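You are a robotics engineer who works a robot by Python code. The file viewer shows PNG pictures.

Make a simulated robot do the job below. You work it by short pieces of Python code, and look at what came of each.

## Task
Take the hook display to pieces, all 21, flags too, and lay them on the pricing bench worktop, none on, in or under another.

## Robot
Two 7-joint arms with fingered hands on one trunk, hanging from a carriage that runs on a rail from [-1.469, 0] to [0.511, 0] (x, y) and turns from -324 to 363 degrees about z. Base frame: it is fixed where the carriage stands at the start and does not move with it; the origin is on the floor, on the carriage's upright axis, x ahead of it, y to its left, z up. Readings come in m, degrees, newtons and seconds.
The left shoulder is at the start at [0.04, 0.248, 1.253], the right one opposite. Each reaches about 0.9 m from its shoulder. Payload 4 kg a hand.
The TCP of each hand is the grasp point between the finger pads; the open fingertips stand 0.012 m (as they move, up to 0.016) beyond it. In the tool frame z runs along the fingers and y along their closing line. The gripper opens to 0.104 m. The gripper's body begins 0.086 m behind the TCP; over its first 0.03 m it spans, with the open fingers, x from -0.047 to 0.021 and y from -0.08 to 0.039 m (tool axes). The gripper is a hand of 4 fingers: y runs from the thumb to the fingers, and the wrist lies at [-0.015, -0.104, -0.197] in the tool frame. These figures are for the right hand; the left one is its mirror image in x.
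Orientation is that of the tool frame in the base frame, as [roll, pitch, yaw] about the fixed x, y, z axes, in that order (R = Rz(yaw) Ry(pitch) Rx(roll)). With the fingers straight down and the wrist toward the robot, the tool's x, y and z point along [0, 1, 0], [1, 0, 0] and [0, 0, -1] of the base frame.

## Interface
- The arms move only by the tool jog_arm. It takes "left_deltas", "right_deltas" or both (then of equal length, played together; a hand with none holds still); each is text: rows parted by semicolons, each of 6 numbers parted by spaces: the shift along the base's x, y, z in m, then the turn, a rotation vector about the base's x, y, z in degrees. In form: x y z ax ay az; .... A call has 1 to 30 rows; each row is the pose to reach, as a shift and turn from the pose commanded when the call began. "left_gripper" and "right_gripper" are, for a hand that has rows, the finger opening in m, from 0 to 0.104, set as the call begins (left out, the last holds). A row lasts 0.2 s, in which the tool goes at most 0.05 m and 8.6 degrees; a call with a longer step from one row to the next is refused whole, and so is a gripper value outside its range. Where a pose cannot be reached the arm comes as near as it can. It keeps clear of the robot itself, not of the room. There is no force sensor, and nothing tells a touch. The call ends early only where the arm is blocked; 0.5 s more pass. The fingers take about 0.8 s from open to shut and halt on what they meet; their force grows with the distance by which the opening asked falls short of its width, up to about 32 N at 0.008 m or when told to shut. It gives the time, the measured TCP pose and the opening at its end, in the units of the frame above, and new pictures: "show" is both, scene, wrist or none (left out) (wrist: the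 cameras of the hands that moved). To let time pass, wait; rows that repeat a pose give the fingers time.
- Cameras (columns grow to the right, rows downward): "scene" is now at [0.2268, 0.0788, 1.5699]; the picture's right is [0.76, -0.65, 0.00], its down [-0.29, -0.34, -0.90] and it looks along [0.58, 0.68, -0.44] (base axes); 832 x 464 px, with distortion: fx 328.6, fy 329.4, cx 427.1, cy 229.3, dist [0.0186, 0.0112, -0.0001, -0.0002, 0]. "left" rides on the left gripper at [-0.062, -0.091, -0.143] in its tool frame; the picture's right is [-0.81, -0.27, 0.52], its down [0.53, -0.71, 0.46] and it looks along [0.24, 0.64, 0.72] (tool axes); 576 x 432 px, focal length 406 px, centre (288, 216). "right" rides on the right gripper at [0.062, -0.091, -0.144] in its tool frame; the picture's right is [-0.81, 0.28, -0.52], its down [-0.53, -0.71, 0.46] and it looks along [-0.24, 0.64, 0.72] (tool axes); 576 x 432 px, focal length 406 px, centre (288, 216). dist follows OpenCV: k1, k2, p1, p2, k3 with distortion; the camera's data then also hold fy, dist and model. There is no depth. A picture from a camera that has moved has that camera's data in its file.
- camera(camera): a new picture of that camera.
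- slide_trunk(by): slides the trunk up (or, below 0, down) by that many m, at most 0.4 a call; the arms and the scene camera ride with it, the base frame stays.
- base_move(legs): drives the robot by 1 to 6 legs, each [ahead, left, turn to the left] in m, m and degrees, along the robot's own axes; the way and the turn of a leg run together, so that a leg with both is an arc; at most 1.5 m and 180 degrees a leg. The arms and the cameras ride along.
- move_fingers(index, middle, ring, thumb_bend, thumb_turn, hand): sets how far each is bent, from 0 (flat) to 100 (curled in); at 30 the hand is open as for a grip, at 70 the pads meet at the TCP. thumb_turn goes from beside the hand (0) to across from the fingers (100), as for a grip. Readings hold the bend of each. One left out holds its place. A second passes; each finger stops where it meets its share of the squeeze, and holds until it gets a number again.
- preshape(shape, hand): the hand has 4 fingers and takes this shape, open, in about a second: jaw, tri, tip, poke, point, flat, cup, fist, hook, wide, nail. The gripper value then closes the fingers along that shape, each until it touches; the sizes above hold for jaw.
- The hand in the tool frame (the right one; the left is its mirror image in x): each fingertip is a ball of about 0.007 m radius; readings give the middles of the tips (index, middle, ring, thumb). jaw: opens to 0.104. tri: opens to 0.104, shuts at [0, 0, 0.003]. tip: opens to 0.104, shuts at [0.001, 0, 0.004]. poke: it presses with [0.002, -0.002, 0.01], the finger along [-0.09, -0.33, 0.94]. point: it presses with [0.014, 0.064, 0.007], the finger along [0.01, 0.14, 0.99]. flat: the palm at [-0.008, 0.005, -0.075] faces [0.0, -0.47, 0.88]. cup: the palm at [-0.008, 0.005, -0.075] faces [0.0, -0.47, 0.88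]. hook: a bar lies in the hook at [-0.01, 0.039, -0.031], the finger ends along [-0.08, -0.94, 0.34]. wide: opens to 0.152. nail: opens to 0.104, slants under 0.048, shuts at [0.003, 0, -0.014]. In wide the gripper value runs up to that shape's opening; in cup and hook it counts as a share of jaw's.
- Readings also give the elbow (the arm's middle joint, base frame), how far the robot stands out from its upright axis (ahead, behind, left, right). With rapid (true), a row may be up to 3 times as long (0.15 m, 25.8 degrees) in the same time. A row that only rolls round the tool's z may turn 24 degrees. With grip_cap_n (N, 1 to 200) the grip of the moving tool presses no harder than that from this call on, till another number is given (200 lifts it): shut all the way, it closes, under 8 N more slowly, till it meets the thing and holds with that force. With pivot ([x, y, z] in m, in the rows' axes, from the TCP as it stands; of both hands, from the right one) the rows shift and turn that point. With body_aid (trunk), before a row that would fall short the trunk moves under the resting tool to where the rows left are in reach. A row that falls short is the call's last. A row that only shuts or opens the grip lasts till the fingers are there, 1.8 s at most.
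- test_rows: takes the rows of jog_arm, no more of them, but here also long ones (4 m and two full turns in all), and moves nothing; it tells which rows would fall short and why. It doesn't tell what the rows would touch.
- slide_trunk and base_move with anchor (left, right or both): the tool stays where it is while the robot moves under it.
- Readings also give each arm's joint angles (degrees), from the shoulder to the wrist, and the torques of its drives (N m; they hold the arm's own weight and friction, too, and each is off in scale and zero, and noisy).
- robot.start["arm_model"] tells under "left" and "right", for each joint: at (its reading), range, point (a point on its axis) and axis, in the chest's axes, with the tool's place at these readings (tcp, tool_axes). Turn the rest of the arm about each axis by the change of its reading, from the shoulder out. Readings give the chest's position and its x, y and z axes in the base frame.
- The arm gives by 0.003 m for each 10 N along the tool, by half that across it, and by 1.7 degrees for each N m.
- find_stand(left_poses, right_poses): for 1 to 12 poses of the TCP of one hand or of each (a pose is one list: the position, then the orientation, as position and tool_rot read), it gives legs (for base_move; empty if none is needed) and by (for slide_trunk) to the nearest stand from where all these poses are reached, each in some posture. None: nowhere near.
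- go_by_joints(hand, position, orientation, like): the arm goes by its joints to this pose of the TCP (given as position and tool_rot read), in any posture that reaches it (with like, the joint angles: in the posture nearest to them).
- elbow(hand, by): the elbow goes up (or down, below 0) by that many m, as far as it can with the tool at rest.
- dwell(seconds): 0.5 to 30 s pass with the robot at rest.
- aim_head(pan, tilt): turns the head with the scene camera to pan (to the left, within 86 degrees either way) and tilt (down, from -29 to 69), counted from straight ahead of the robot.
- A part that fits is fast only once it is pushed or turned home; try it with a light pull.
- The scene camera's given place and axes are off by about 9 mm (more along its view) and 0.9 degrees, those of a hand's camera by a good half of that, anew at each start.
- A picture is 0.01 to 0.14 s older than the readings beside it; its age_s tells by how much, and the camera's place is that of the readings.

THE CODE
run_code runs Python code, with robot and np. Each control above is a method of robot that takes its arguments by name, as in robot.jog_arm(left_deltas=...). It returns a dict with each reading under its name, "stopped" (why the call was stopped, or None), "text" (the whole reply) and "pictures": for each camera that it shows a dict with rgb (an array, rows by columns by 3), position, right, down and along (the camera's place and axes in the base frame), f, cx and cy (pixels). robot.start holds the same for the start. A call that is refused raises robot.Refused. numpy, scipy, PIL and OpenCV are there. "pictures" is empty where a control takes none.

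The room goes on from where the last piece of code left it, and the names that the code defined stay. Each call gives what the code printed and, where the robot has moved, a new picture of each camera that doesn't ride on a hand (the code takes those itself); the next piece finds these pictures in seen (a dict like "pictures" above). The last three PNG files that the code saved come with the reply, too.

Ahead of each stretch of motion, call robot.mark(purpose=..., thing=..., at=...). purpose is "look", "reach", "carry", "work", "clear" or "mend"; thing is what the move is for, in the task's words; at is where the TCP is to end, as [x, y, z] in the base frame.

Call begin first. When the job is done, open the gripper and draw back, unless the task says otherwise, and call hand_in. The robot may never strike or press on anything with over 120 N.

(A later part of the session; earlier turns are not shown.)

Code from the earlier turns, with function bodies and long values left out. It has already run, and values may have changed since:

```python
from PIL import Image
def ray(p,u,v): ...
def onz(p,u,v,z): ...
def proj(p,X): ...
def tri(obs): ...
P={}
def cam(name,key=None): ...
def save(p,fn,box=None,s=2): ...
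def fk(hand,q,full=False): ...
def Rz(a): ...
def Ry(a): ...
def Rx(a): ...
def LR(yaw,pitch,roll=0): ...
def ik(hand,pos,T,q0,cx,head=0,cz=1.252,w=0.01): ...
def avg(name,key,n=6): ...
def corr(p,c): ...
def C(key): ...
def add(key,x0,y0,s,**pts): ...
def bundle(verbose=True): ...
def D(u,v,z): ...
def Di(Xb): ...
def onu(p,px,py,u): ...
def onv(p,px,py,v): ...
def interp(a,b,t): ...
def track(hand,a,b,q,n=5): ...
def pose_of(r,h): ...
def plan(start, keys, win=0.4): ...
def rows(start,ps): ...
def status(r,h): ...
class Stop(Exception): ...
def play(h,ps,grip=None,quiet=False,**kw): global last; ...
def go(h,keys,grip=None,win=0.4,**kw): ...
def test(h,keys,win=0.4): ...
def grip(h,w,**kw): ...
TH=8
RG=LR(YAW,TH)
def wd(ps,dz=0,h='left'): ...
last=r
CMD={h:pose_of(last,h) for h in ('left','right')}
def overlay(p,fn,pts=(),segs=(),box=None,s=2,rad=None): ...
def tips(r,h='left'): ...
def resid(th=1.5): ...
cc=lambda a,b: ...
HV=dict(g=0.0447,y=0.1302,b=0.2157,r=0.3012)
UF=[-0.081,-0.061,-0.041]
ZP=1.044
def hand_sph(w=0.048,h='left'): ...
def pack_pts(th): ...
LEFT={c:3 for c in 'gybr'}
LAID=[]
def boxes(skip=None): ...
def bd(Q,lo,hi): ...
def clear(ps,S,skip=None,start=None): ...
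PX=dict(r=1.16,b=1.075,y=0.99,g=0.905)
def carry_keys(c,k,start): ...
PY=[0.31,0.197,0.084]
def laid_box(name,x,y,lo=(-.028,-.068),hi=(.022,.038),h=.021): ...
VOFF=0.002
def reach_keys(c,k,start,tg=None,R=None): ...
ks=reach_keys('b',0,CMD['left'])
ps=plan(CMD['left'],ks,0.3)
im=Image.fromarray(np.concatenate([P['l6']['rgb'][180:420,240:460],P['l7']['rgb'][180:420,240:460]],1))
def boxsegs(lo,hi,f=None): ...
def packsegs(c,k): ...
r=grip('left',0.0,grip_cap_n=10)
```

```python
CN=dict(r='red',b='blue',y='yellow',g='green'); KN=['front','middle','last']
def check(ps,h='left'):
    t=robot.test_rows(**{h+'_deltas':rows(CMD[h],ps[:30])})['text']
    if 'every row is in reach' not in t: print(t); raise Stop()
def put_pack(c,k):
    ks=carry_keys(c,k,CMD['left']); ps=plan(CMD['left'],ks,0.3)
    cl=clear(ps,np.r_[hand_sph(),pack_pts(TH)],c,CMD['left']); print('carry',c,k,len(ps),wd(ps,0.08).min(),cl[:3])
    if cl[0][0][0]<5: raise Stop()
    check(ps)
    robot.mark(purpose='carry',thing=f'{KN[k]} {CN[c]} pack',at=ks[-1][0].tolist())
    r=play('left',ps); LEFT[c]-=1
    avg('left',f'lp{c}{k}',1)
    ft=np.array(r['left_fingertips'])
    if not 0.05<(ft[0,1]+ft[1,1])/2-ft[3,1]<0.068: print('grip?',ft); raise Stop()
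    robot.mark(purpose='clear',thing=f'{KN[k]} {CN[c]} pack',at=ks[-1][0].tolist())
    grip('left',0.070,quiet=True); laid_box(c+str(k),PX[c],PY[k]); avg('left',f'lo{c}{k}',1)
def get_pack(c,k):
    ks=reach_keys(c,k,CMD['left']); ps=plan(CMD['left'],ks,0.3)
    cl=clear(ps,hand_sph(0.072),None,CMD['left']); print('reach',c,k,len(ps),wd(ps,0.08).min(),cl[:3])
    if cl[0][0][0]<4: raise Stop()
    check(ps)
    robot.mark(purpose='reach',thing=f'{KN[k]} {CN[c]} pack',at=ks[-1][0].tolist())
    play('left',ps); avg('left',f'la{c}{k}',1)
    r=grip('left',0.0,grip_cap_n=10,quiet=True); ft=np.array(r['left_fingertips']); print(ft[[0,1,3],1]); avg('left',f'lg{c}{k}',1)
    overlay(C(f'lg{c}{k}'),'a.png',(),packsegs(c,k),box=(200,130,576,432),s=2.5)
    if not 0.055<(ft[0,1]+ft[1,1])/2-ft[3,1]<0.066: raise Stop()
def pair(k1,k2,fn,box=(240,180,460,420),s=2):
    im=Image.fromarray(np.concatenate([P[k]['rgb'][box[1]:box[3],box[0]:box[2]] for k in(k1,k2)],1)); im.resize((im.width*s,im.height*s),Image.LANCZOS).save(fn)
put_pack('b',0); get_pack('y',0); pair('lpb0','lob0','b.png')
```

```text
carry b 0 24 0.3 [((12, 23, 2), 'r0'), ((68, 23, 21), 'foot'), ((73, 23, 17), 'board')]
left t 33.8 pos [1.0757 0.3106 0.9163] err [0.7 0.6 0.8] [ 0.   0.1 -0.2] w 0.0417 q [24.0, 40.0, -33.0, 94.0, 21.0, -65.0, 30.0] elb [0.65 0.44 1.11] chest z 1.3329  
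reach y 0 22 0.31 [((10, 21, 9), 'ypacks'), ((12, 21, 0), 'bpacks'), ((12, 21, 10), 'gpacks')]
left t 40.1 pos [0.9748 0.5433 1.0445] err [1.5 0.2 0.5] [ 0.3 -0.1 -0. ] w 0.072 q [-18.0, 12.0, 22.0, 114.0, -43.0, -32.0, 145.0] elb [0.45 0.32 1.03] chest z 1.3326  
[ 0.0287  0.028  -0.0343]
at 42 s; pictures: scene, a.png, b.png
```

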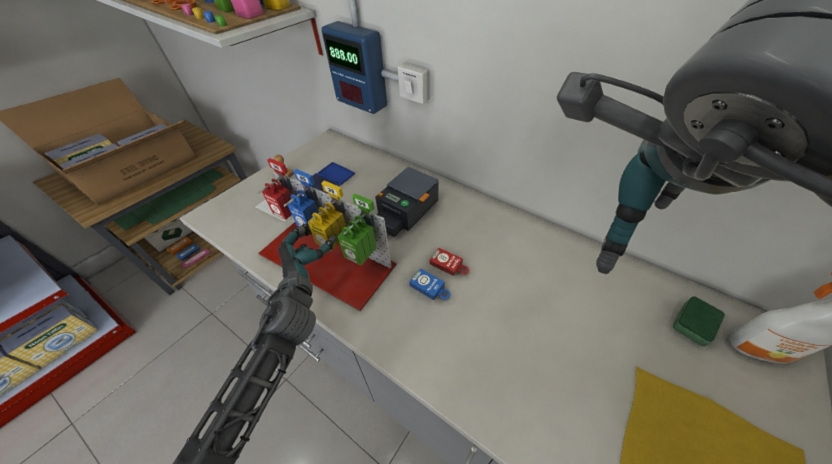

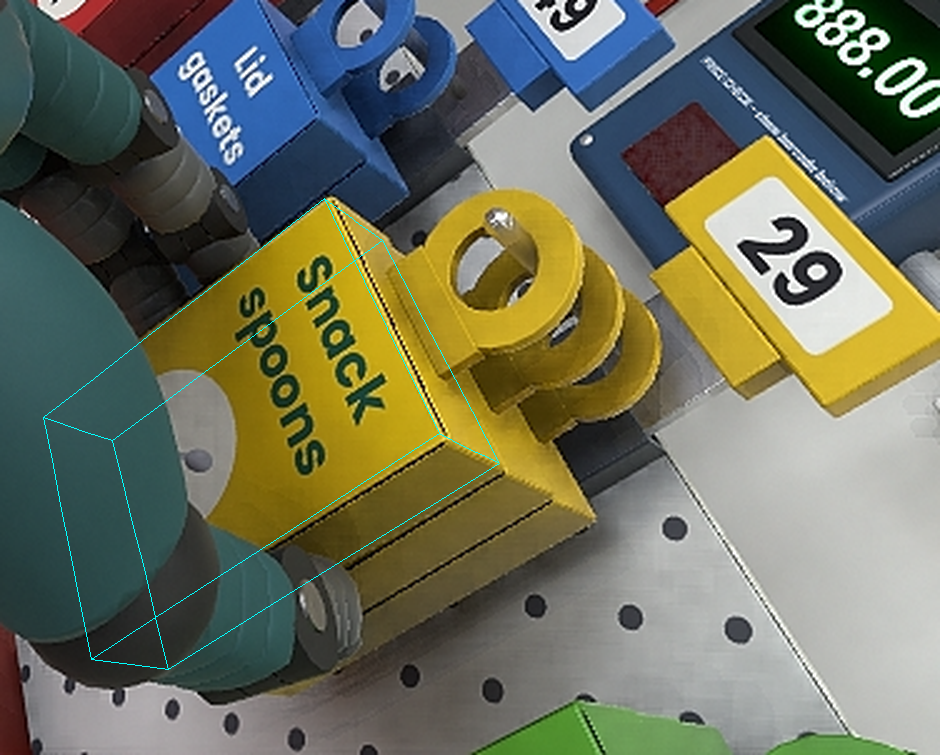

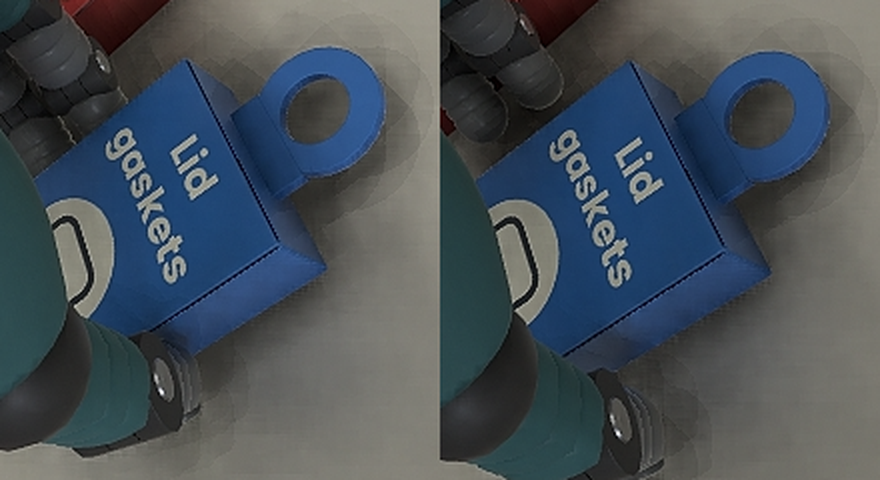

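```python
ZT=0.8995
put_pack('y',0); get_pack('g',0); pair('lpy0','loy0','b.png')
```

```text
carry y 0 24 0.31 [((12, 23, 2), 'b0'), ((60, 23, 21), 'foot'), ((83, 23, 7), 'board')]
left t 46.8 pos [0.9905 0.3104 0.9135] err [ 0.5  0.4 -1. ] [ 0.1  0.2 -0.1] w 0.0423 q [14.0, 53.0, -35.0, 112.0, 20.0, -66.0, 43.0] elb [0.6  0.5  1.14] chest z 1.332  
reach g 0 22 0.33 [((10, 21, 9), 'gpacks'), ((12, 21, 0), 'ypacks'), ((34, 21, 0), 'grings')]
left t 53.1 pos [0.9813 0.4598 1.0442] err [0.8 1.9 0.2] [ 0.1  0.1 -0.1] w 0.0717 q [-19.0, 11.0, 9.0, 118.0, -55.0, -43.0, 152.0] elb [0.44 0.32 1.02] chest z 1.3328  
[ 0.0278  0.0279 -0.0337]
at 55 s; pictures: scene, a.png, b.png
```

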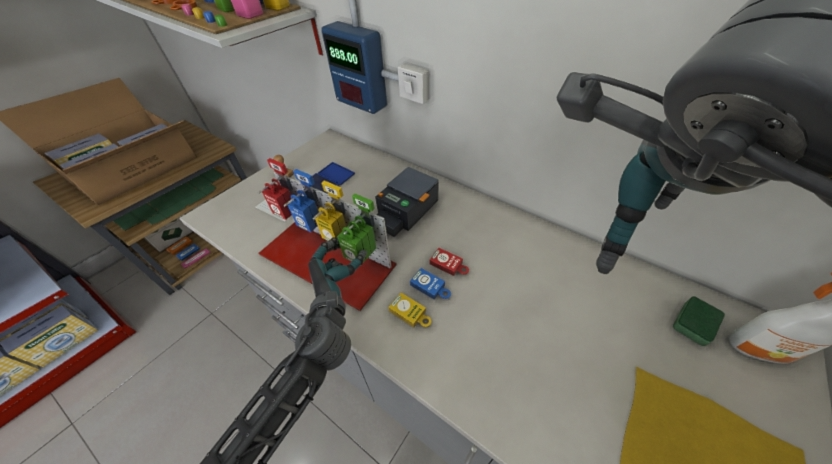

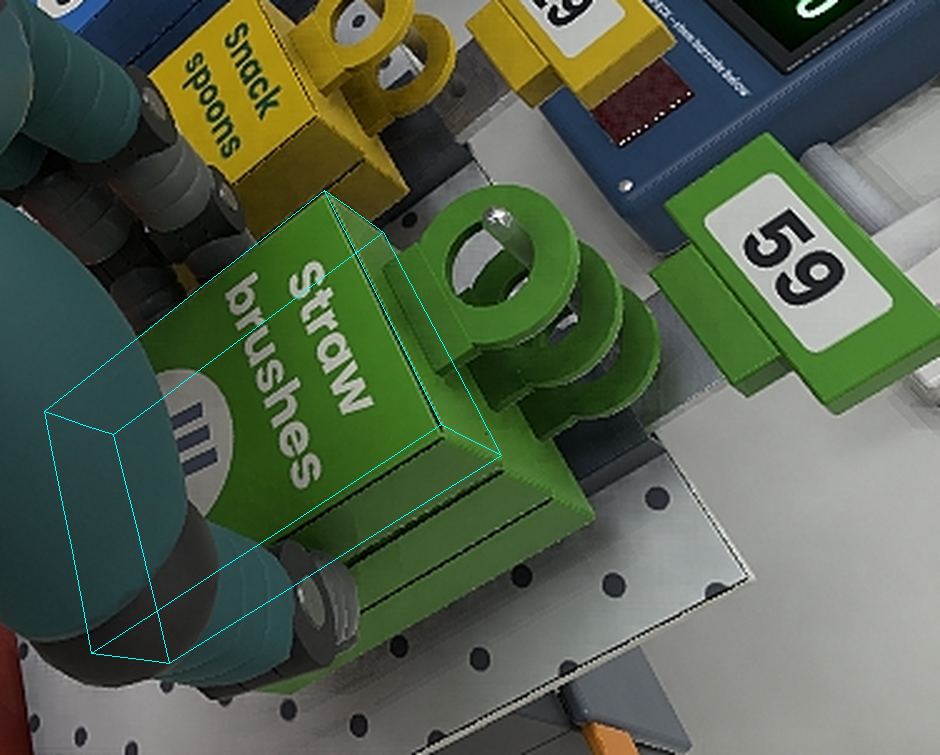

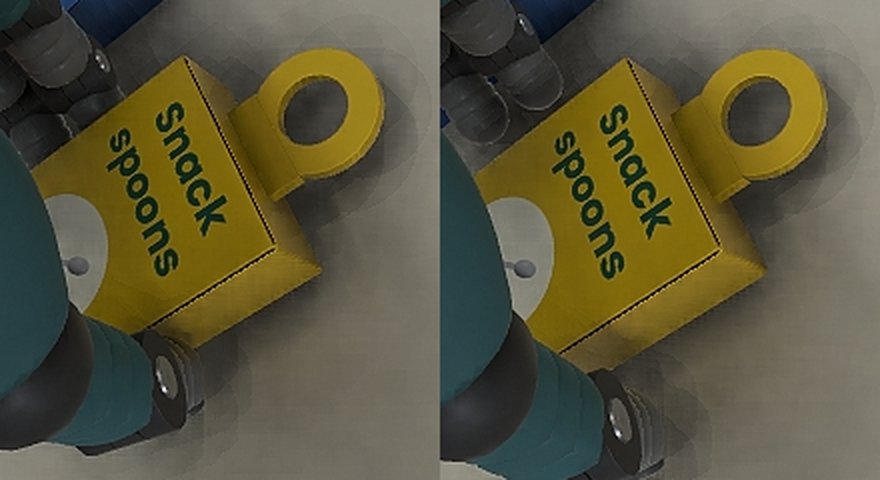

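```python
put_pack('g',0); get_pack('r',1); pair('lpg0','log0','b.png')
```

```text
carry g 0 24 0.3 [((12, 23, 2), 'y0'), ((57, 23, 23), 'foot'), ((86, 23, 4), 'b0')]
left t 59.7 pos [0.9052 0.31   0.9137] err [ 0.2 -0.  -0.8] [ 0.1 -0.1 -0.2] w 0.0426 q [-3.0, 63.0, -29.0, 126.0, 15.0, -65.0, 52.0] elb [0.54 0.53 1.17] chest z 1.3325  
reach r 1 23 0.29 [((9, 22, 9), 'rpacks'), ((12, 22, 10), 'bpacks'), ((34, 22, 0), 'rrings')]
left t 66.0 pos [0.9806 0.7152 1.0422] err [ 1.6 -0.  -1.8] [ 0.1 -0.1 -0.2] w 0.0721 q [-10.0, 26.0, 34.0, 90.0, -17.0, -16.0, 130.0] elb [0.49 0.41 1.05] chest z 1.3324  
[ 0.0273  0.0266 -0.0337]
at 67 s; pictures: scene, a.png, b.png
```

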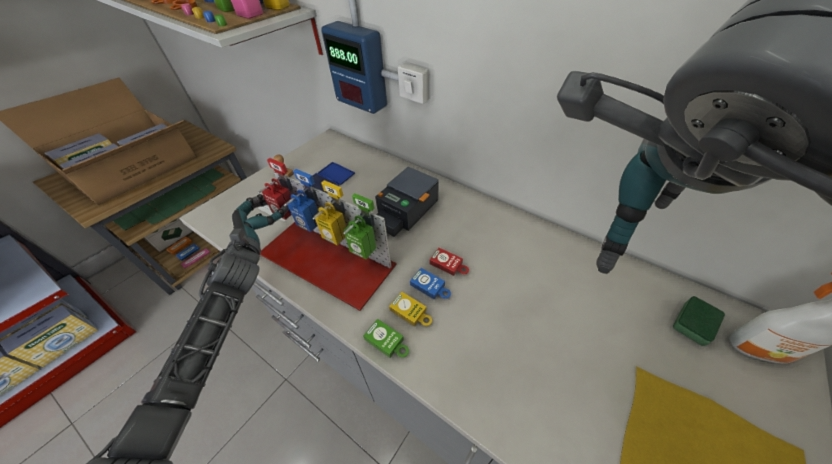

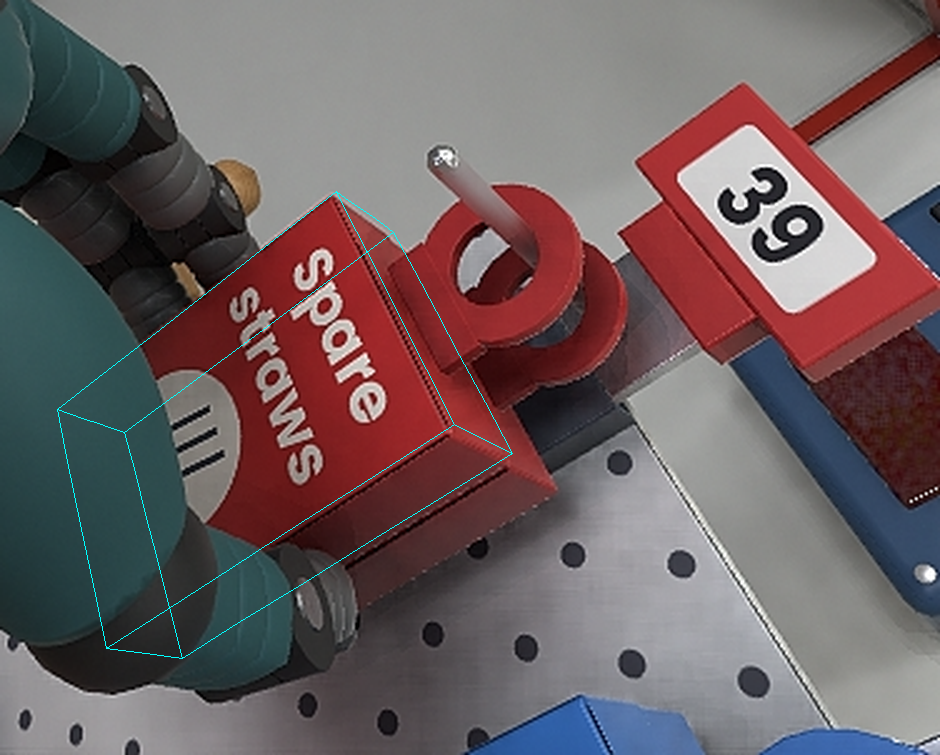

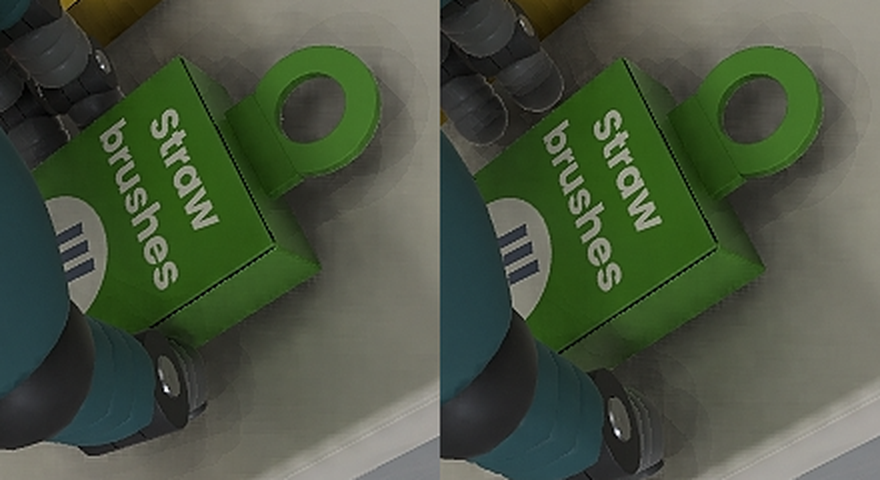

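```python
put_pack('r',1); get_pack('b',1); put_pack('b',1); get_pack('y',1); pair('lor1','lob1','b.png')
```

```text
carry r 1 25 0.3 [((8, 24, 17), 'r0'), ((37, 24, 17), 'b0'), ((110, 24, 11), 'y0')]
left t 72.9 pos [1.1599 0.1969 0.9139] err [-0.1 -0.1 -0.6] [-0.3  0.1 -0.2] w 0.0436 q [41.0, 22.0, -44.0, 72.0, 15.0, -65.0, 33.0] elb [0.74 0.34 1.12] chest z 1.3337  
reach b 1 23 0.3 [((10, 22, 9), 'bpacks'), ((12, 22, 0), 'rpacks'), ((12, 22, 10), 'ypacks')]
left t 79.4 pos [0.9853 0.6302 1.0447] err [-0.8  0.2  0.7] [ 0.3 -0.1 -0.1] w 0.0702 q [-12.0, 16.0, 31.0, 102.0, -28.0, -23.0, 133.0] elb [0.48 0.35 1.02] chest z 1.3332  
[ 0.0276  0.0284 -0.032 ]
carry b 1 25 0.3 [((8, 24, 17), 'b0'), ((12, 24, 2), 'r1'), ((35, 24, 3), 'r0')]
left t 86.5 pos [1.0744 0.1972 0.9144] err [-0.6  0.2 -0.1] [ 0.1  0.1 -0.2] w 0.0443 q [31.0, 31.0, -44.0, 94.0, 13.0, -73.0, 40.0] elb [0.69 0.39 1.1 ] chest z 1.3324  
reach y 1 23 0.31 [((10, 22, 9), 'ypacks'), ((12, 22, 0), 'bpacks'), ((12, 22, 10), 'gpacks')]
left t 93.1 pos [0.9949 0.5455 1.0439] err [ 1.6  0.7 -0.1] [ 0.   0.1 -0.2] w 0.0694 q [-16.0, 16.0, 19.0, 111.0, -43.0, -34.0, 147.0] elb [0.47 0.35 1.03] chest z 1.3327  
[ 0.0282  0.0296 -0.0326]
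at 95 s; pictures: scene, a.png, b.png
```

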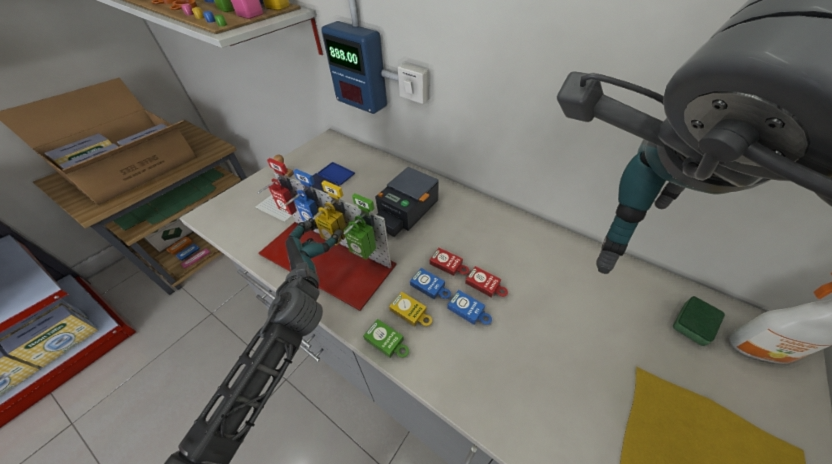

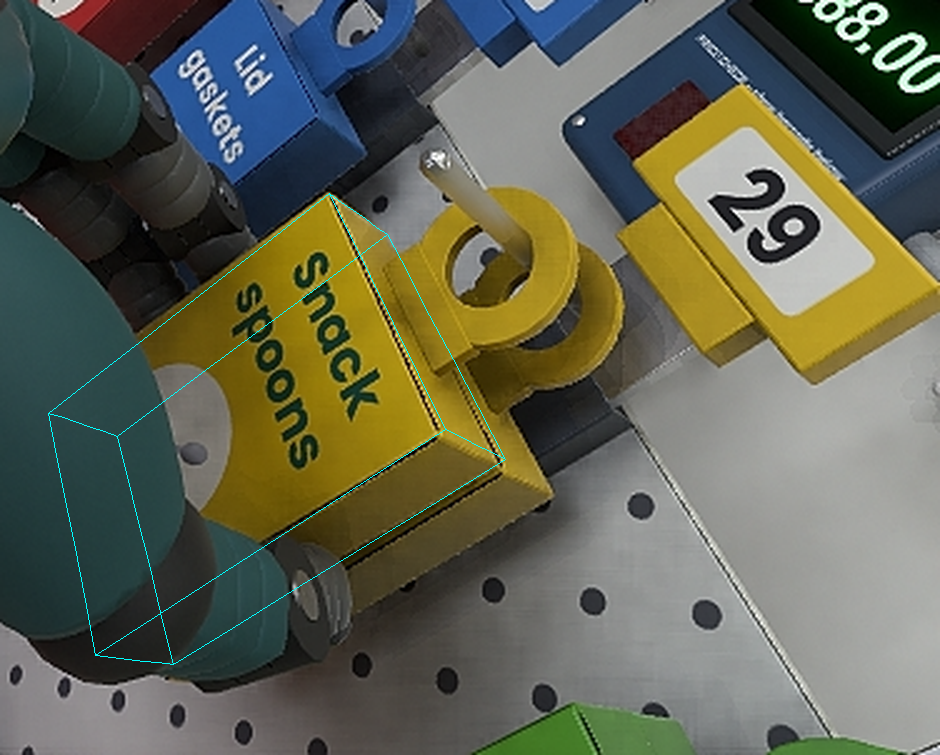

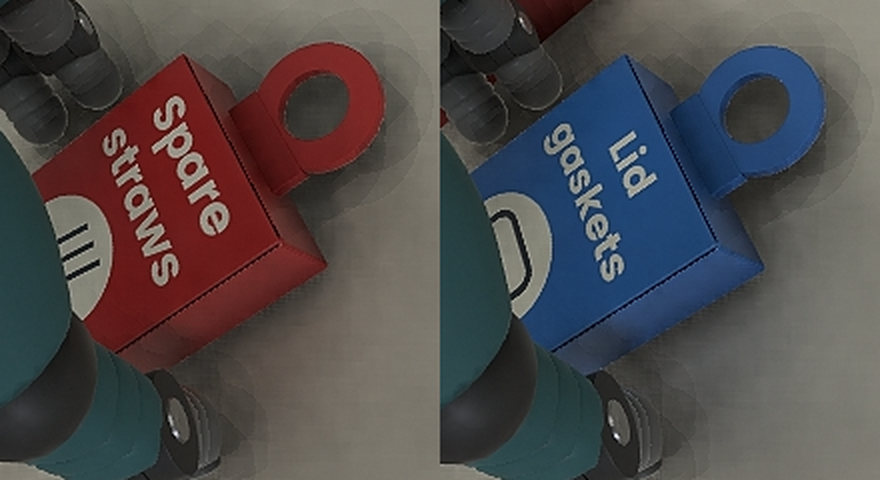

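```python
put_pack('y',1); get_pack('g',1); put_pack('g',1); ZP=1.043; get_pack('r',2)
save(avg('scene','s7',3),'b.png',(240,140,540,420),4)
```

```text
carry y 1 25 0.31 [((8, 24, 17), 'y0'), ((12, 24, 2), 'b1'), ((35, 24, 3), 'b0')]
left t 100.0 pos [0.991  0.1976 0.9136] err [ 1.   0.6 -0.9] [ 0.2  0.1 -0.1] w 0.0434 q [20.0, 38.0, -43.0, 111.0, 9.0, -78.0, 46.0] elb [0.63 0.43 1.09] chest z 1.3322  
reach g 1 23 0.32 [((9, 22, 9), 'gpacks'), ((12, 22, 0), 'ypacks'), ((34, 22, 0), 'grings')]
left t 106.5 pos [1.002  0.4587 1.0433] err [ 1.6 -0.9 -0.7] [ 0.   0.1 -0.3] w 0.0689 q [-16.0, 13.0, 8.0, 115.0, -54.0, -44.0, 152.0] elb [0.46 0.32 1.02] chest z 1.3326  
[ 0.0287  0.0302 -0.0321]
carry g 1 25 0.3 [((8, 24, 17), 'g0'), ((12, 24, 2), 'y1'), ((35, 24, 3), 'y0')]
left t 113.1 pos [0.9053 0.1973 0.914 ] err [ 0.3  0.3 -0.5] [0.  0.3 0. ] w 0.043 q [7.0, 43.0, -41.0, 126.0, 3.0, -81.0, 50.0] elb [0.58 0.45 1.09] chest z 1.3329  
reach r 2 23 0.29 [((9, 22, 9), 'rpacks'), ((12, 22, 10), 'bpacks'), ((15, 22, 0), 'board')]
left t 119.5 pos [0.9994 0.7168 1.0421] err [ 0.5 -0.1 -0.9] [ 0.2 -0.1 -0.1] w 0.0718 q [-4.0, 24.0, 35.0, 87.0, -12.0, -16.0, 119.0] elb [0.52 0.39 1.04] chest z 1.3325  
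[ 0.028   0.0284 -0.0327]
at 121 s; pictures: scene, a.png, b.png
```

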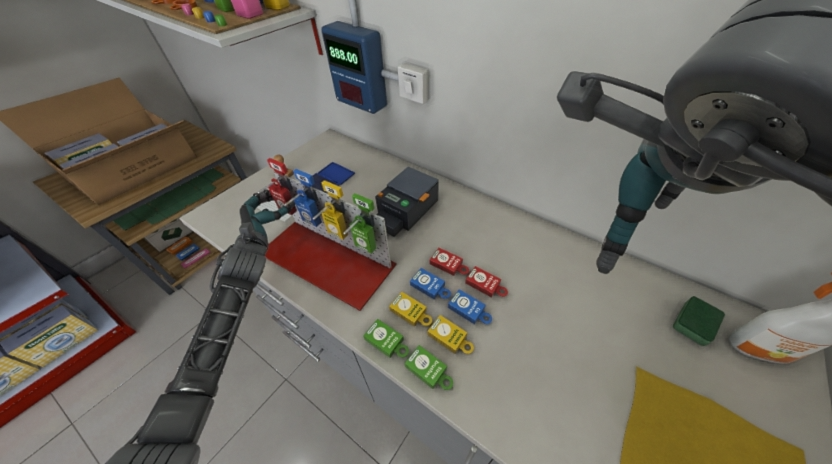

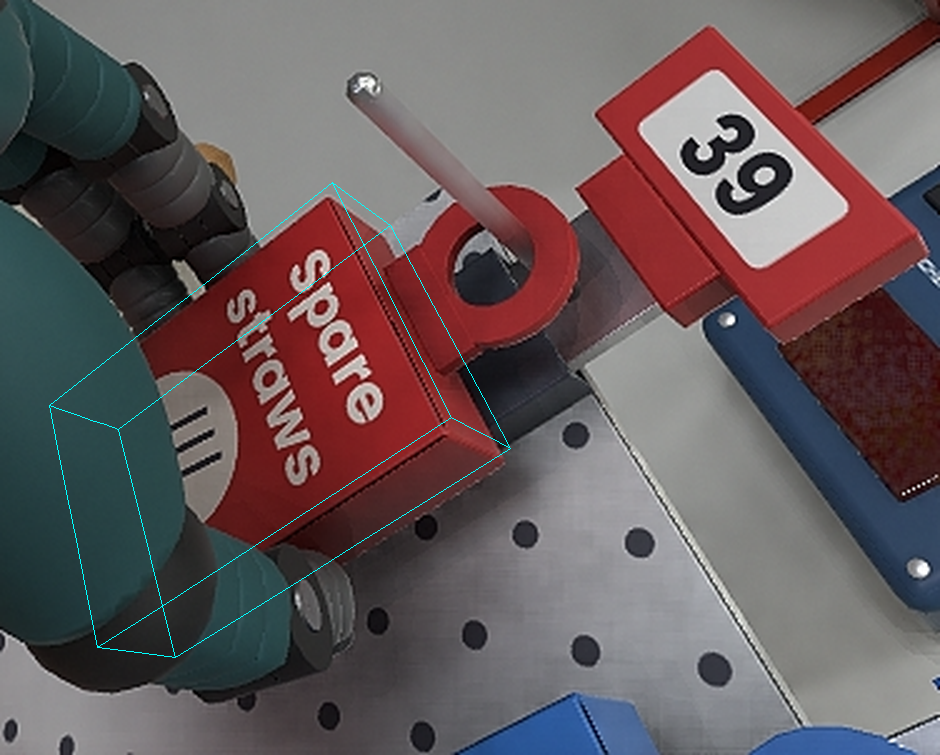

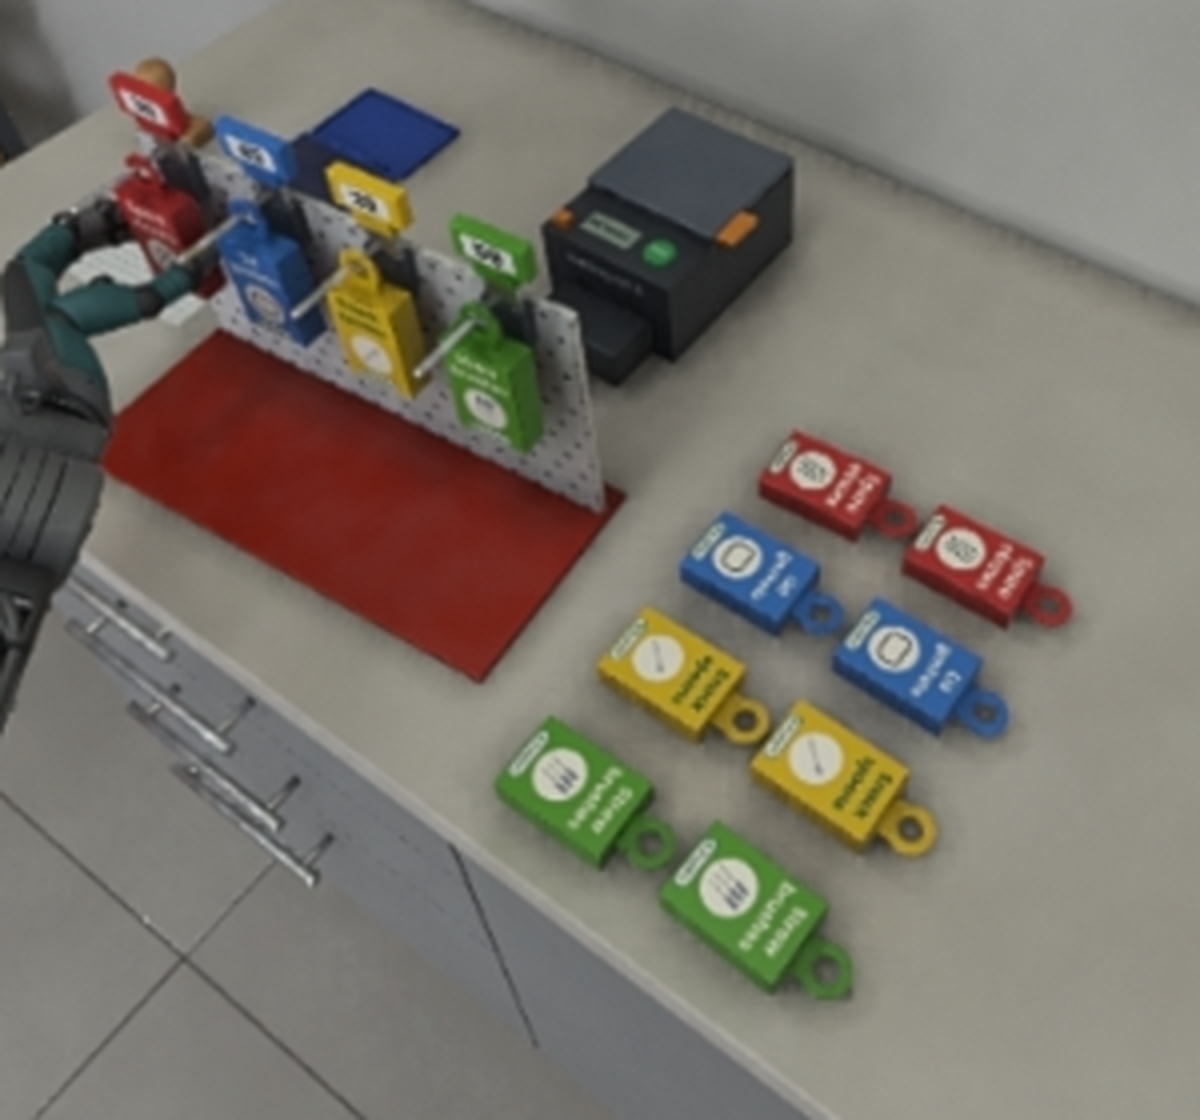

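```python
PY[2]=0.082
put_pack('r',2); get_pack('b',2); put_pack('b',2); get_pack('y',2)
save(P['lgy2'],'b.png',(200,80,576,432),3)
```

```text
carry r 2 27 0.3 [((10, 26, 17), 'r1'), ((37, 26, 17), 'b1'), ((111, 26, 11), 'y1')]
left t 126.8 pos [1.1618 0.0835 0.9147] err [1.8 1.5 0.2] [0.1 0.2 0.1] w 0.0434 q [47.0, 9.0, -50.0, 63.0, 9.0, -68.0, 41.0] elb [0.77 0.27 1.12] chest z 1.3323  
reach b 2 23 0.3 [((10, 22, 9), 'bpacks'), ((12, 22, 10), 'ypacks'), ((15, 22, 0), 'board')]
left t 133.2 pos [1.0053 0.6311 1.0423] err [-0.7 -0.6 -0.7] [ 0.1 -0.1 -0.2] w 0.0712 q [-12.0, 23.0, 25.0, 99.0, -35.0, -26.0, 145.0] elb [0.49 0.39 1.04] chest z 1.3329  
[ 0.0277  0.028  -0.0328]
carry b 2 26 0.3 [((10, 25, 17), 'b1'), ((12, 25, 2), 'r2'), ((37, 25, 3), 'r1')]
left t 140.4 pos [1.0746 0.0831 0.9148] err [-0.4  1.1  0.3] [ 0.1 -0.1 -0.2] w 0.0423 q [36.0, 17.0, -52.0, 87.0, 6.0, -78.0, 47.0] elb [0.72 0.32 1.09] chest z 1.3329  
reach y 2 23 0.31 [((9, 22, 9), 'ypacks'), ((12, 22, 10), 'gpacks'), ((15, 22, 0), 'board')]
left t 146.9 pos [1.0148 0.547  1.0425] err [ 1.6  0.5 -0.5] [-0.  -0.1 -0.2] w 0.0713 q [-12.0, 17.0, 18.0, 107.0, -44.0, -34.0, 148.0] elb [0.48 0.35 1.02] chest z 1.3324  
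[ 0.0272  0.0279 -0.0328]
at 148 s; pictures: scene, a.png, b.png
```

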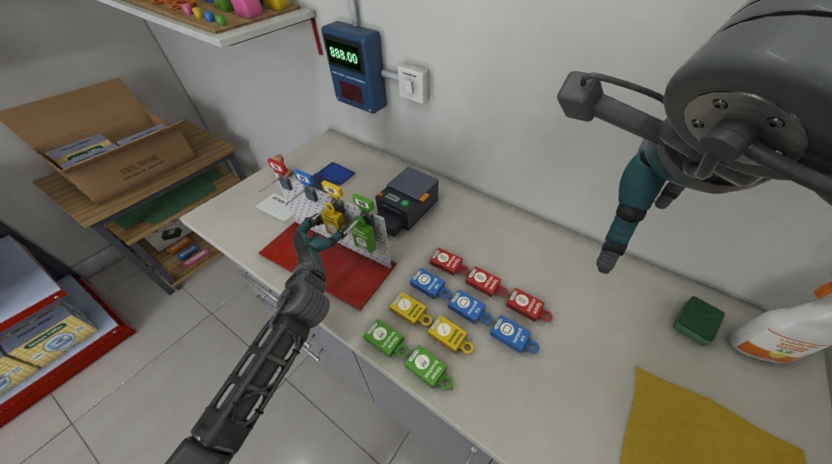

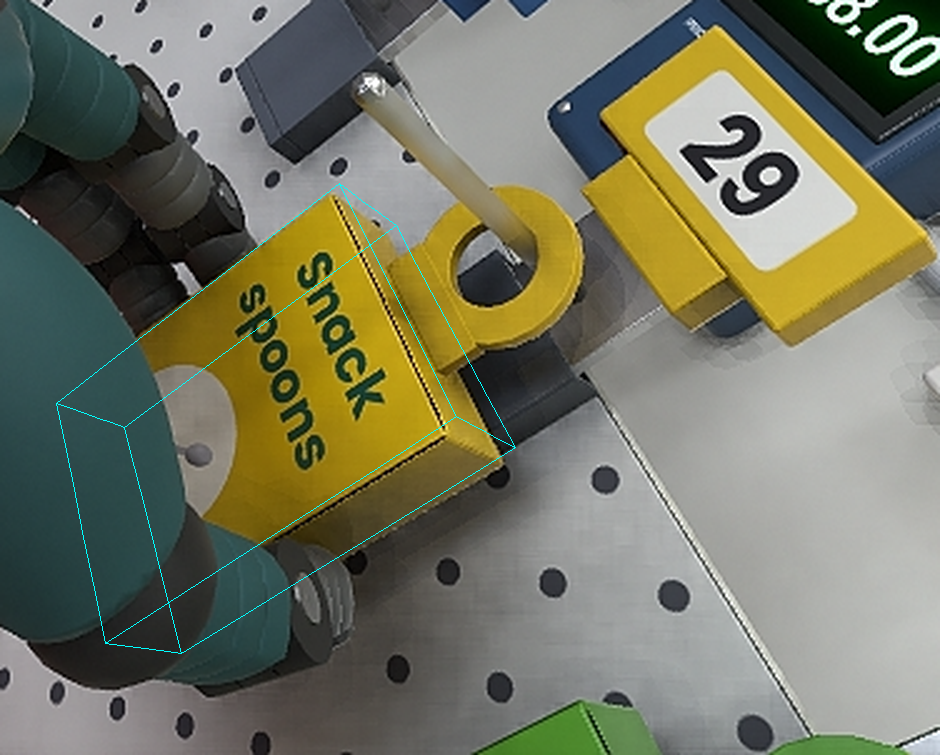

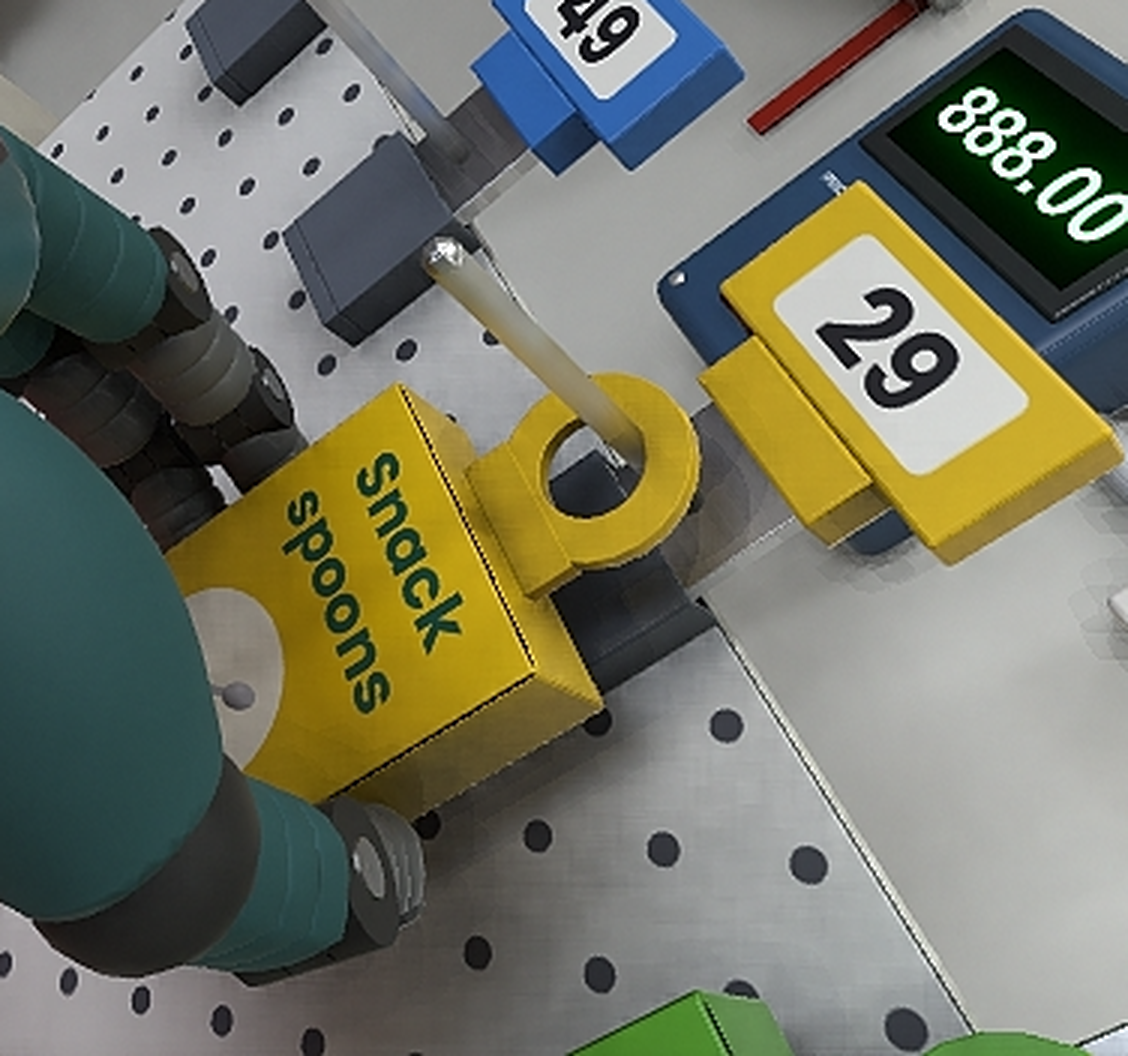

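```python
put_pack('y',2); get_pack('g',2); put_pack('g',2)
save(P['lgg2'],'a.png',(200,40,576,432),3); save(avg('scene','s8',4),'b.png',(250,140,420,300),7)
```

```text
carry y 2 26 0.3 [((10, 25, 17), 'y1'), ((12, 25, 2), 'b2'), ((37, 25, 3), 'b1')]
left t 154.0 pos [0.9901 0.0803 0.9146] err [ 0.1 -1.7  0.1] [-0.1  0.1 -0.3] w 0.0432 q [24.0, 20.0, -49.0, 104.0, -1.0, -85.0, 48.0] elb [0.66 0.34 1.05] chest z 1.3325  
reach g 2 24 0.32 [((9, 23, 9), 'gpacks'), ((15, 23, 0), 'board'), ((27, 23, 0), 'yplate')]
left t 160.5 pos [1.0208 0.4628 1.0423] err [ 0.5  1.5 -0.7] [-0.1  0.3  0. ] w 0.0707 q [-13.0, 15.0, 6.0, 112.0, -54.0, -46.0, 154.0] elb [0.48 0.34 1.02] chest z 1.3326  
[ 0.0284  0.0294 -0.0316]
carry g 2 26 0.3 [((10, 25, 17), 'g1'), ((12, 25, 2), 'y2'), ((37, 25, 3), 'y1')]
left t 167.7 pos [0.907  0.083  0.9147] err [2.  1.  0.2] [0. 0. 0.] w 0.0425 q [12.0, 23.0, -49.0, 118.0, -10.0, -90.0, 49.0] elb [0.6  0.35 1.03] chest z 1.3325
at 169 s; pictures: scene, a.png, b.png
```

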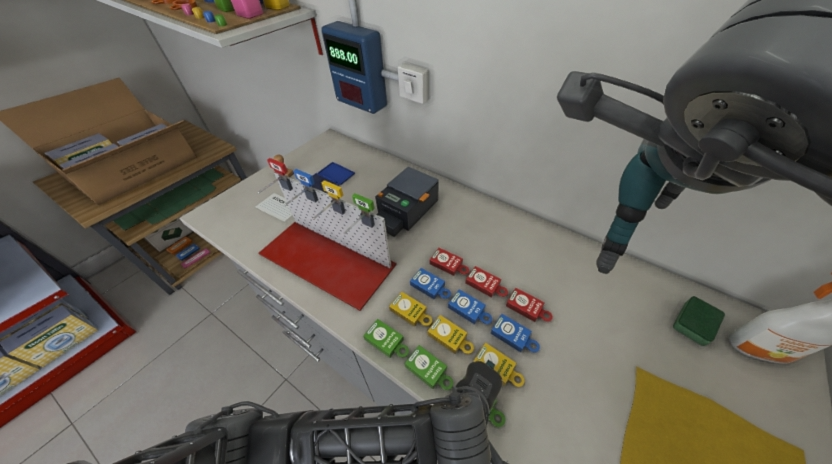

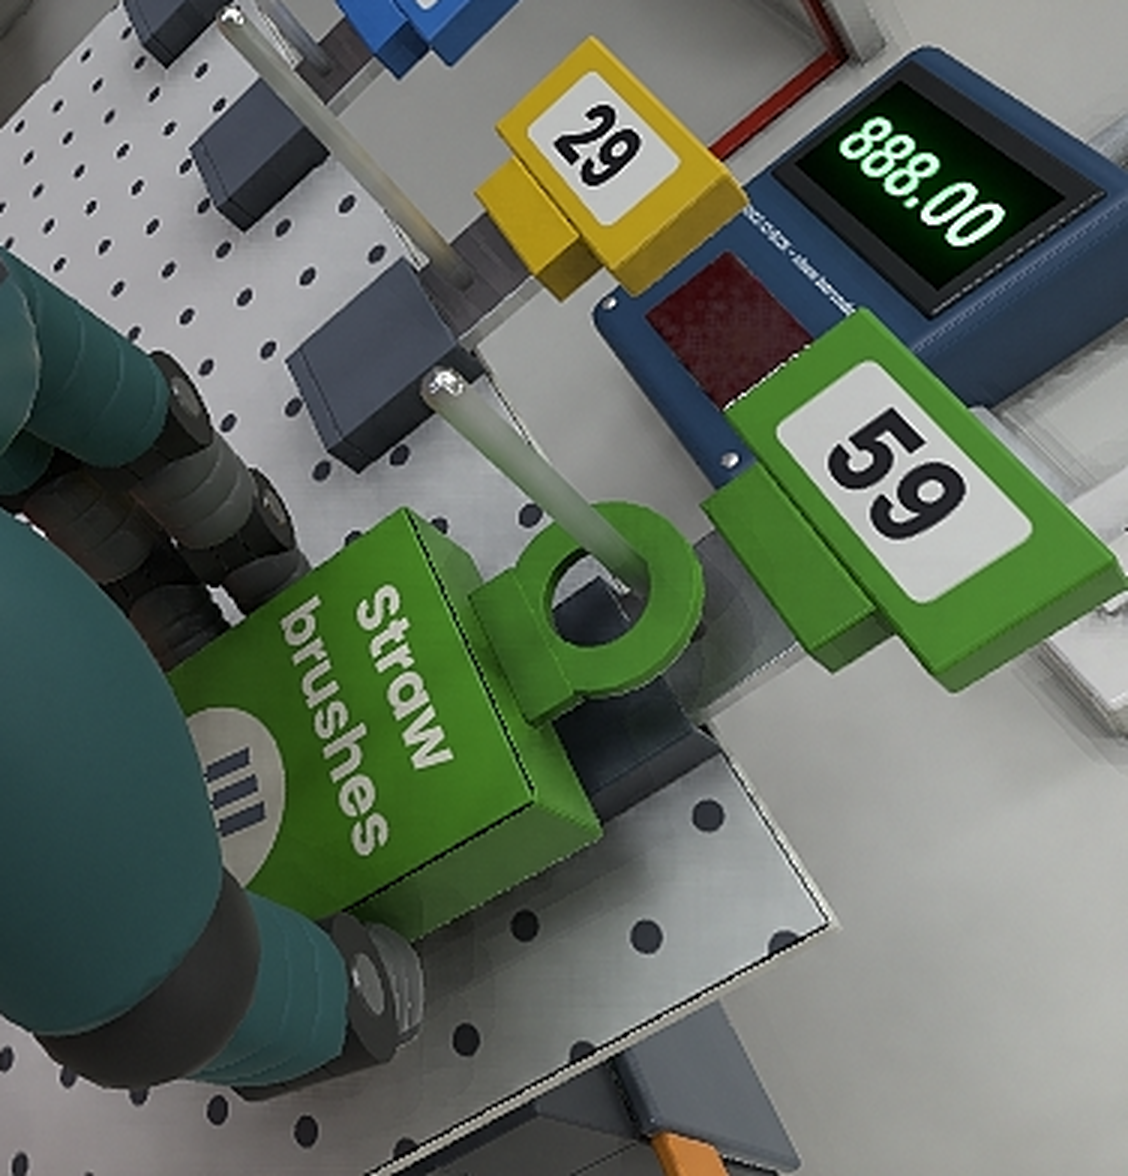

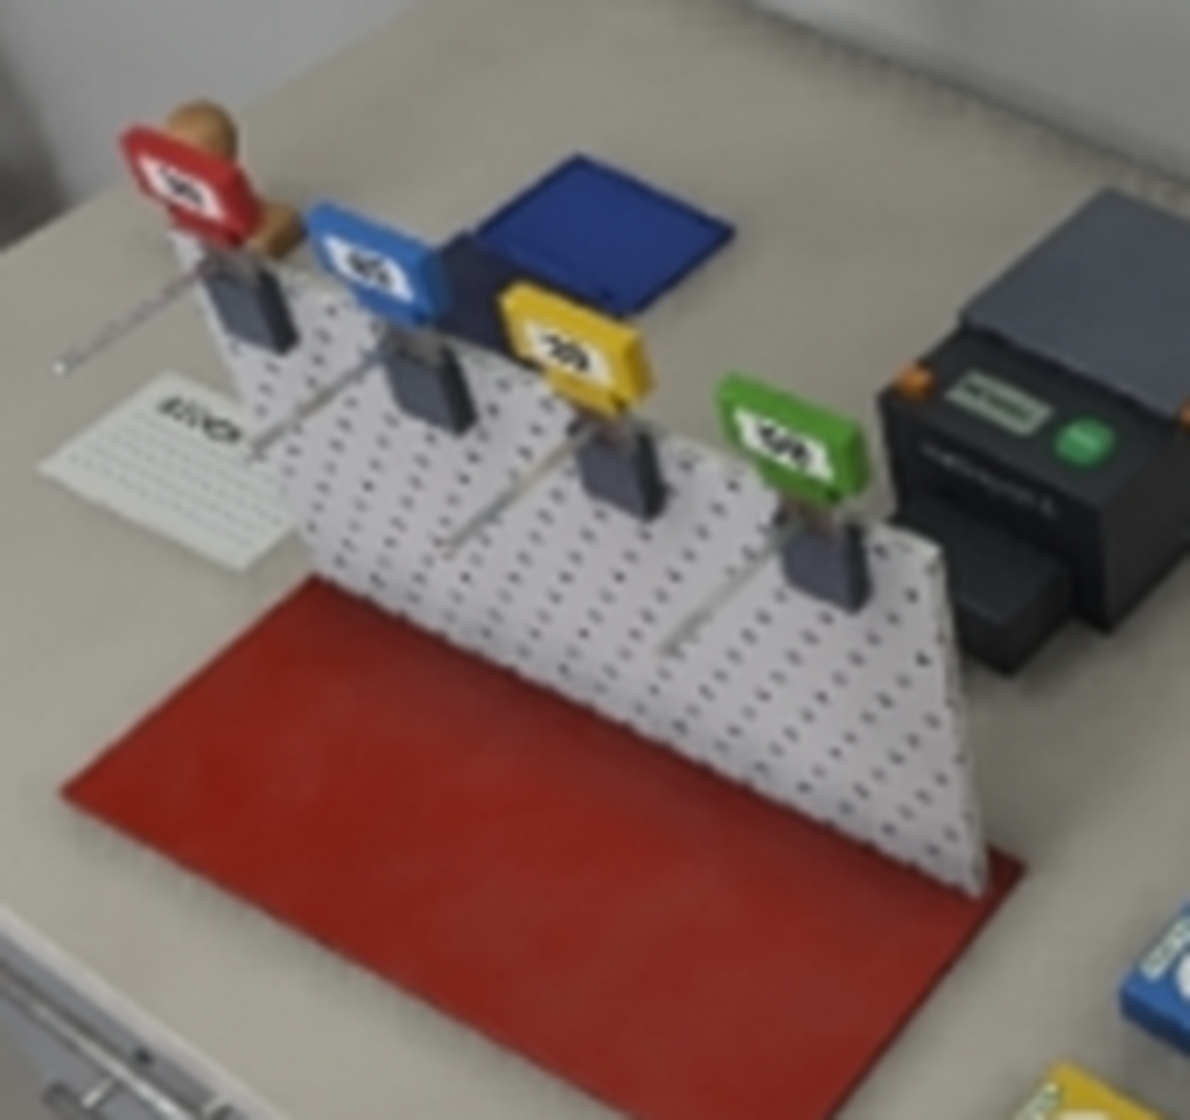

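```python
add('lgg2',200,40,3,gfL=(862,307),gfbL=(724,408),gfbR=(927,670),gfR=(1115,562),gfbRk=(955,692),gsL=(703,505),gsR=(808,650),gsRk=(835,672),g59=(902,478),
 yfL=(590,36),yfbL=(497,128),yfbR=(606,266),yfR=(723,163),yfbRk=(634,296),yfkR=(749,201),ysL=(476,194),ysR=(534,274),ysRk=(560,302),y29=(600,147),ytip=(231,19),gtip=(443,385),bTR=(830,924))
add('lgy2',200,80,3,yfL=(862,181),yfbL=(720,289),yfbR=(925,543),yfR=(1113,432),yfbRk=(951,564),ysL=(700,379),ysR=(808,526),ysRk=(832,548),ytip=(444,254),y29=(897,352))
add('lgy0',200,130,2.5,yfL=(768,135),yfbL=(665,208),yfbR=(818,402),yfbRk=(835,417),ysL=(653,276),ysR=(733,384),ysRk=(751,398),ytip=(499,219),y29=(794,264))
add('lgg0',200,130,2.5,gfL=(767,131),gfbL=(664,204),gfbR=(817,398),gfbRk=(836,414),gsL=(650,272),gsR=(731,382),gsRk=(749,396),gtip=(497,217),g59=(795,261),bTR=(750,577),ysL=(466,23),ysR=(514,89),ysRk=(533,106),yfbR=(570,90),yfbRk=(590,109),yfkR=(676,36))
add('lgr2',200,130,2.5,rfL=(710,26),rfbL=(595,113),rfbR=(761,324),rtip=(364,87),r39=(739,166))
add('l4',200,130,3,rfL=(905,148),rfbL=(785,235),rfbR=(965,460),rtip=(591,243),r39=(940,298))
add('l2',0,0,2,yfR=(556,445),yfbR=(578,468),yfkR=(553,438))
add('l1',240,100,6,gfL=(132,357),gfR=(405,135),gfbR=(480,236),gfbL=(220,442),gsL=(312,436),gsR=(455,324))
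X=bundle()
for n in sorted(X):
    if n[1] in 'fs' or 'tip' in n or n[1].isdigit() or n=='bTR': print(n,Di(X[n]))
print(resid(3))
```

```text
{'l': array([-0.0021, -0.0002, -0.0015,  0.4267, -0.2452, -0.0234]), 's': array([-0.008 ,  0.0044, -0.0083,  0.2878, -0.1883,  0.3389]), 'r': array([-0.0023,  0.0012, -0.0007, -0.087 , -0.4045, -0.1961])} rms 0.7715328138844906
{'l0': [0.0001, 0.0, -0.0001, 0.0003, 0.0332, 0.0333], 'l1': [-0.0007, -0.0008, -0.0008, 0.0678, -0.1508, -0.0089], 'l2': [0.0006, 0.0004, 0.0004, -0.025, 0.0597, -0.0419], 'l3': [-0.0002, 0.0012, 0.0001, -0.0479, -0.0103, 0.0507], 'l4': [-0.0002, 0.0006, -0.0001, -0.0078, -0.0446, -0.013], 'lgg0': [-0.0, 0.0001, -0.0009, -0.0256, 0.0038, 0.0113], 'lgg2': [0.0002, -0.001, 0.0003, 0.0531, 0.0295, 0.0184], 'lgr2': [0.0002, -0.0007, -0.0001, 0.0151, 0.0378, -0.021], 'lgy0': [-0.0004, 0.0007, 0.0001, -0.0251, -0.0838, -0.0062], 'lgy2': [0.0003, -0.0006, 0.0007, 0.0355, 0.0284, -0.0221], 'r0': [-0.0001, 0.0001, -0.0, -0.0093, -0.0278, -0.0186], 's0': [-0.0, -0.0001, -0.0, 0.0396, -0.0004, -0.0167], 's1': [-0.0001, 0.0001, -0.0, -0.0129, -0.0225, -0.028], 's2': [-0.0002, 0.0001, 0.0003, -0.0398, 0.0035, 0.0152], 's3': [0.0001, -0.0, -0.0002, 0.0086, 0.0084, 0.0259], 's5': [0.0001, -0.0, -0.0001, 0.0117, 0.0055, 0.0116]}
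b49 [-0.0134  0.2154  1.133 ]
bTR [0.0025 0.0041 1.0913]
btip [-0.0783  0.2149  1.0993]
g59 [-0.0128  0.0435  1.1322]
gfL [-0.0124  0.0688  1.1437]
gfR [-0.012   0.0196  1.1434]
gfbL [-0.0128  0.0685  1.1207]
gfbR [-0.0124  0.0202  1.1202]
gfbRk [-0.0019  0.02    1.1209]
gfkR [-0.0039  0.0198  1.1432]
gsL [-0.0123  0.0576  1.1103]
gsR [-0.0126  0.0304  1.1102]
gsRk [-0.0026  0.0302  1.1106]
gtip [-0.0805  0.0438  1.1021]
r39 [-0.012   0.3013  1.1321]
rfL [-0.0109  0.3269  1.1435]
rfbL [-0.0105  0.3267  1.1204]
rfbR [-0.0312  0.2704  1.1203]
rtip [-0.0796  0.3012  1.102 ]
y29 [-0.0122  0.1301  1.1321]
yfL [-0.0125  0.1549  1.1437]
yfR [-0.0132  0.1059  1.1436]
yfbL [-0.0104  0.1555  1.1203]
yfbR [-0.0114  0.1068  1.1202]
yfbRk [-0.0019  0.1063  1.1208]
yfkR [-0.0048  0.1048  1.1441]
ysL [-0.0108  0.1443  1.1103]
ysR [-0.0114  0.1168  1.1103]
ysRk [-0.002   0.1165  1.1106]
ytip [-0.08    0.1302  1.1021]
[('l3', 'rTL', [-0.6, 3.1]), ('l3', 'bTL', [-1.0, 3.5]), ('l3', 'rfbL', [-1.0, 3.3]), ('l3', 'rfbR', [-4.3, 2.7]), ('lgg2', 'gfbR', [0.1, -3.6]), ('lgg2', 'gfR', [0.2, -3.2]), ('lgg2', 'gsR', [0.1, -3.2]), ('lgg2', 'g59', [-1.0, -3.1]), ('lgg2', 'gtip', [0.7, -3.6]), ('lgg2', 'bTR', [0.7, -3.2]), ('lgy0', 'ysRk', [-2.4, 2.1]), ('lgr2', 'rfbR', [1.4, -2.7]), ('l4', 'rfbR', [-0.3, 3.1]), ('l2', 'yfR', [1.3, 4.1])]
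at 169 s; pictures: none, as the robot has not moved
```

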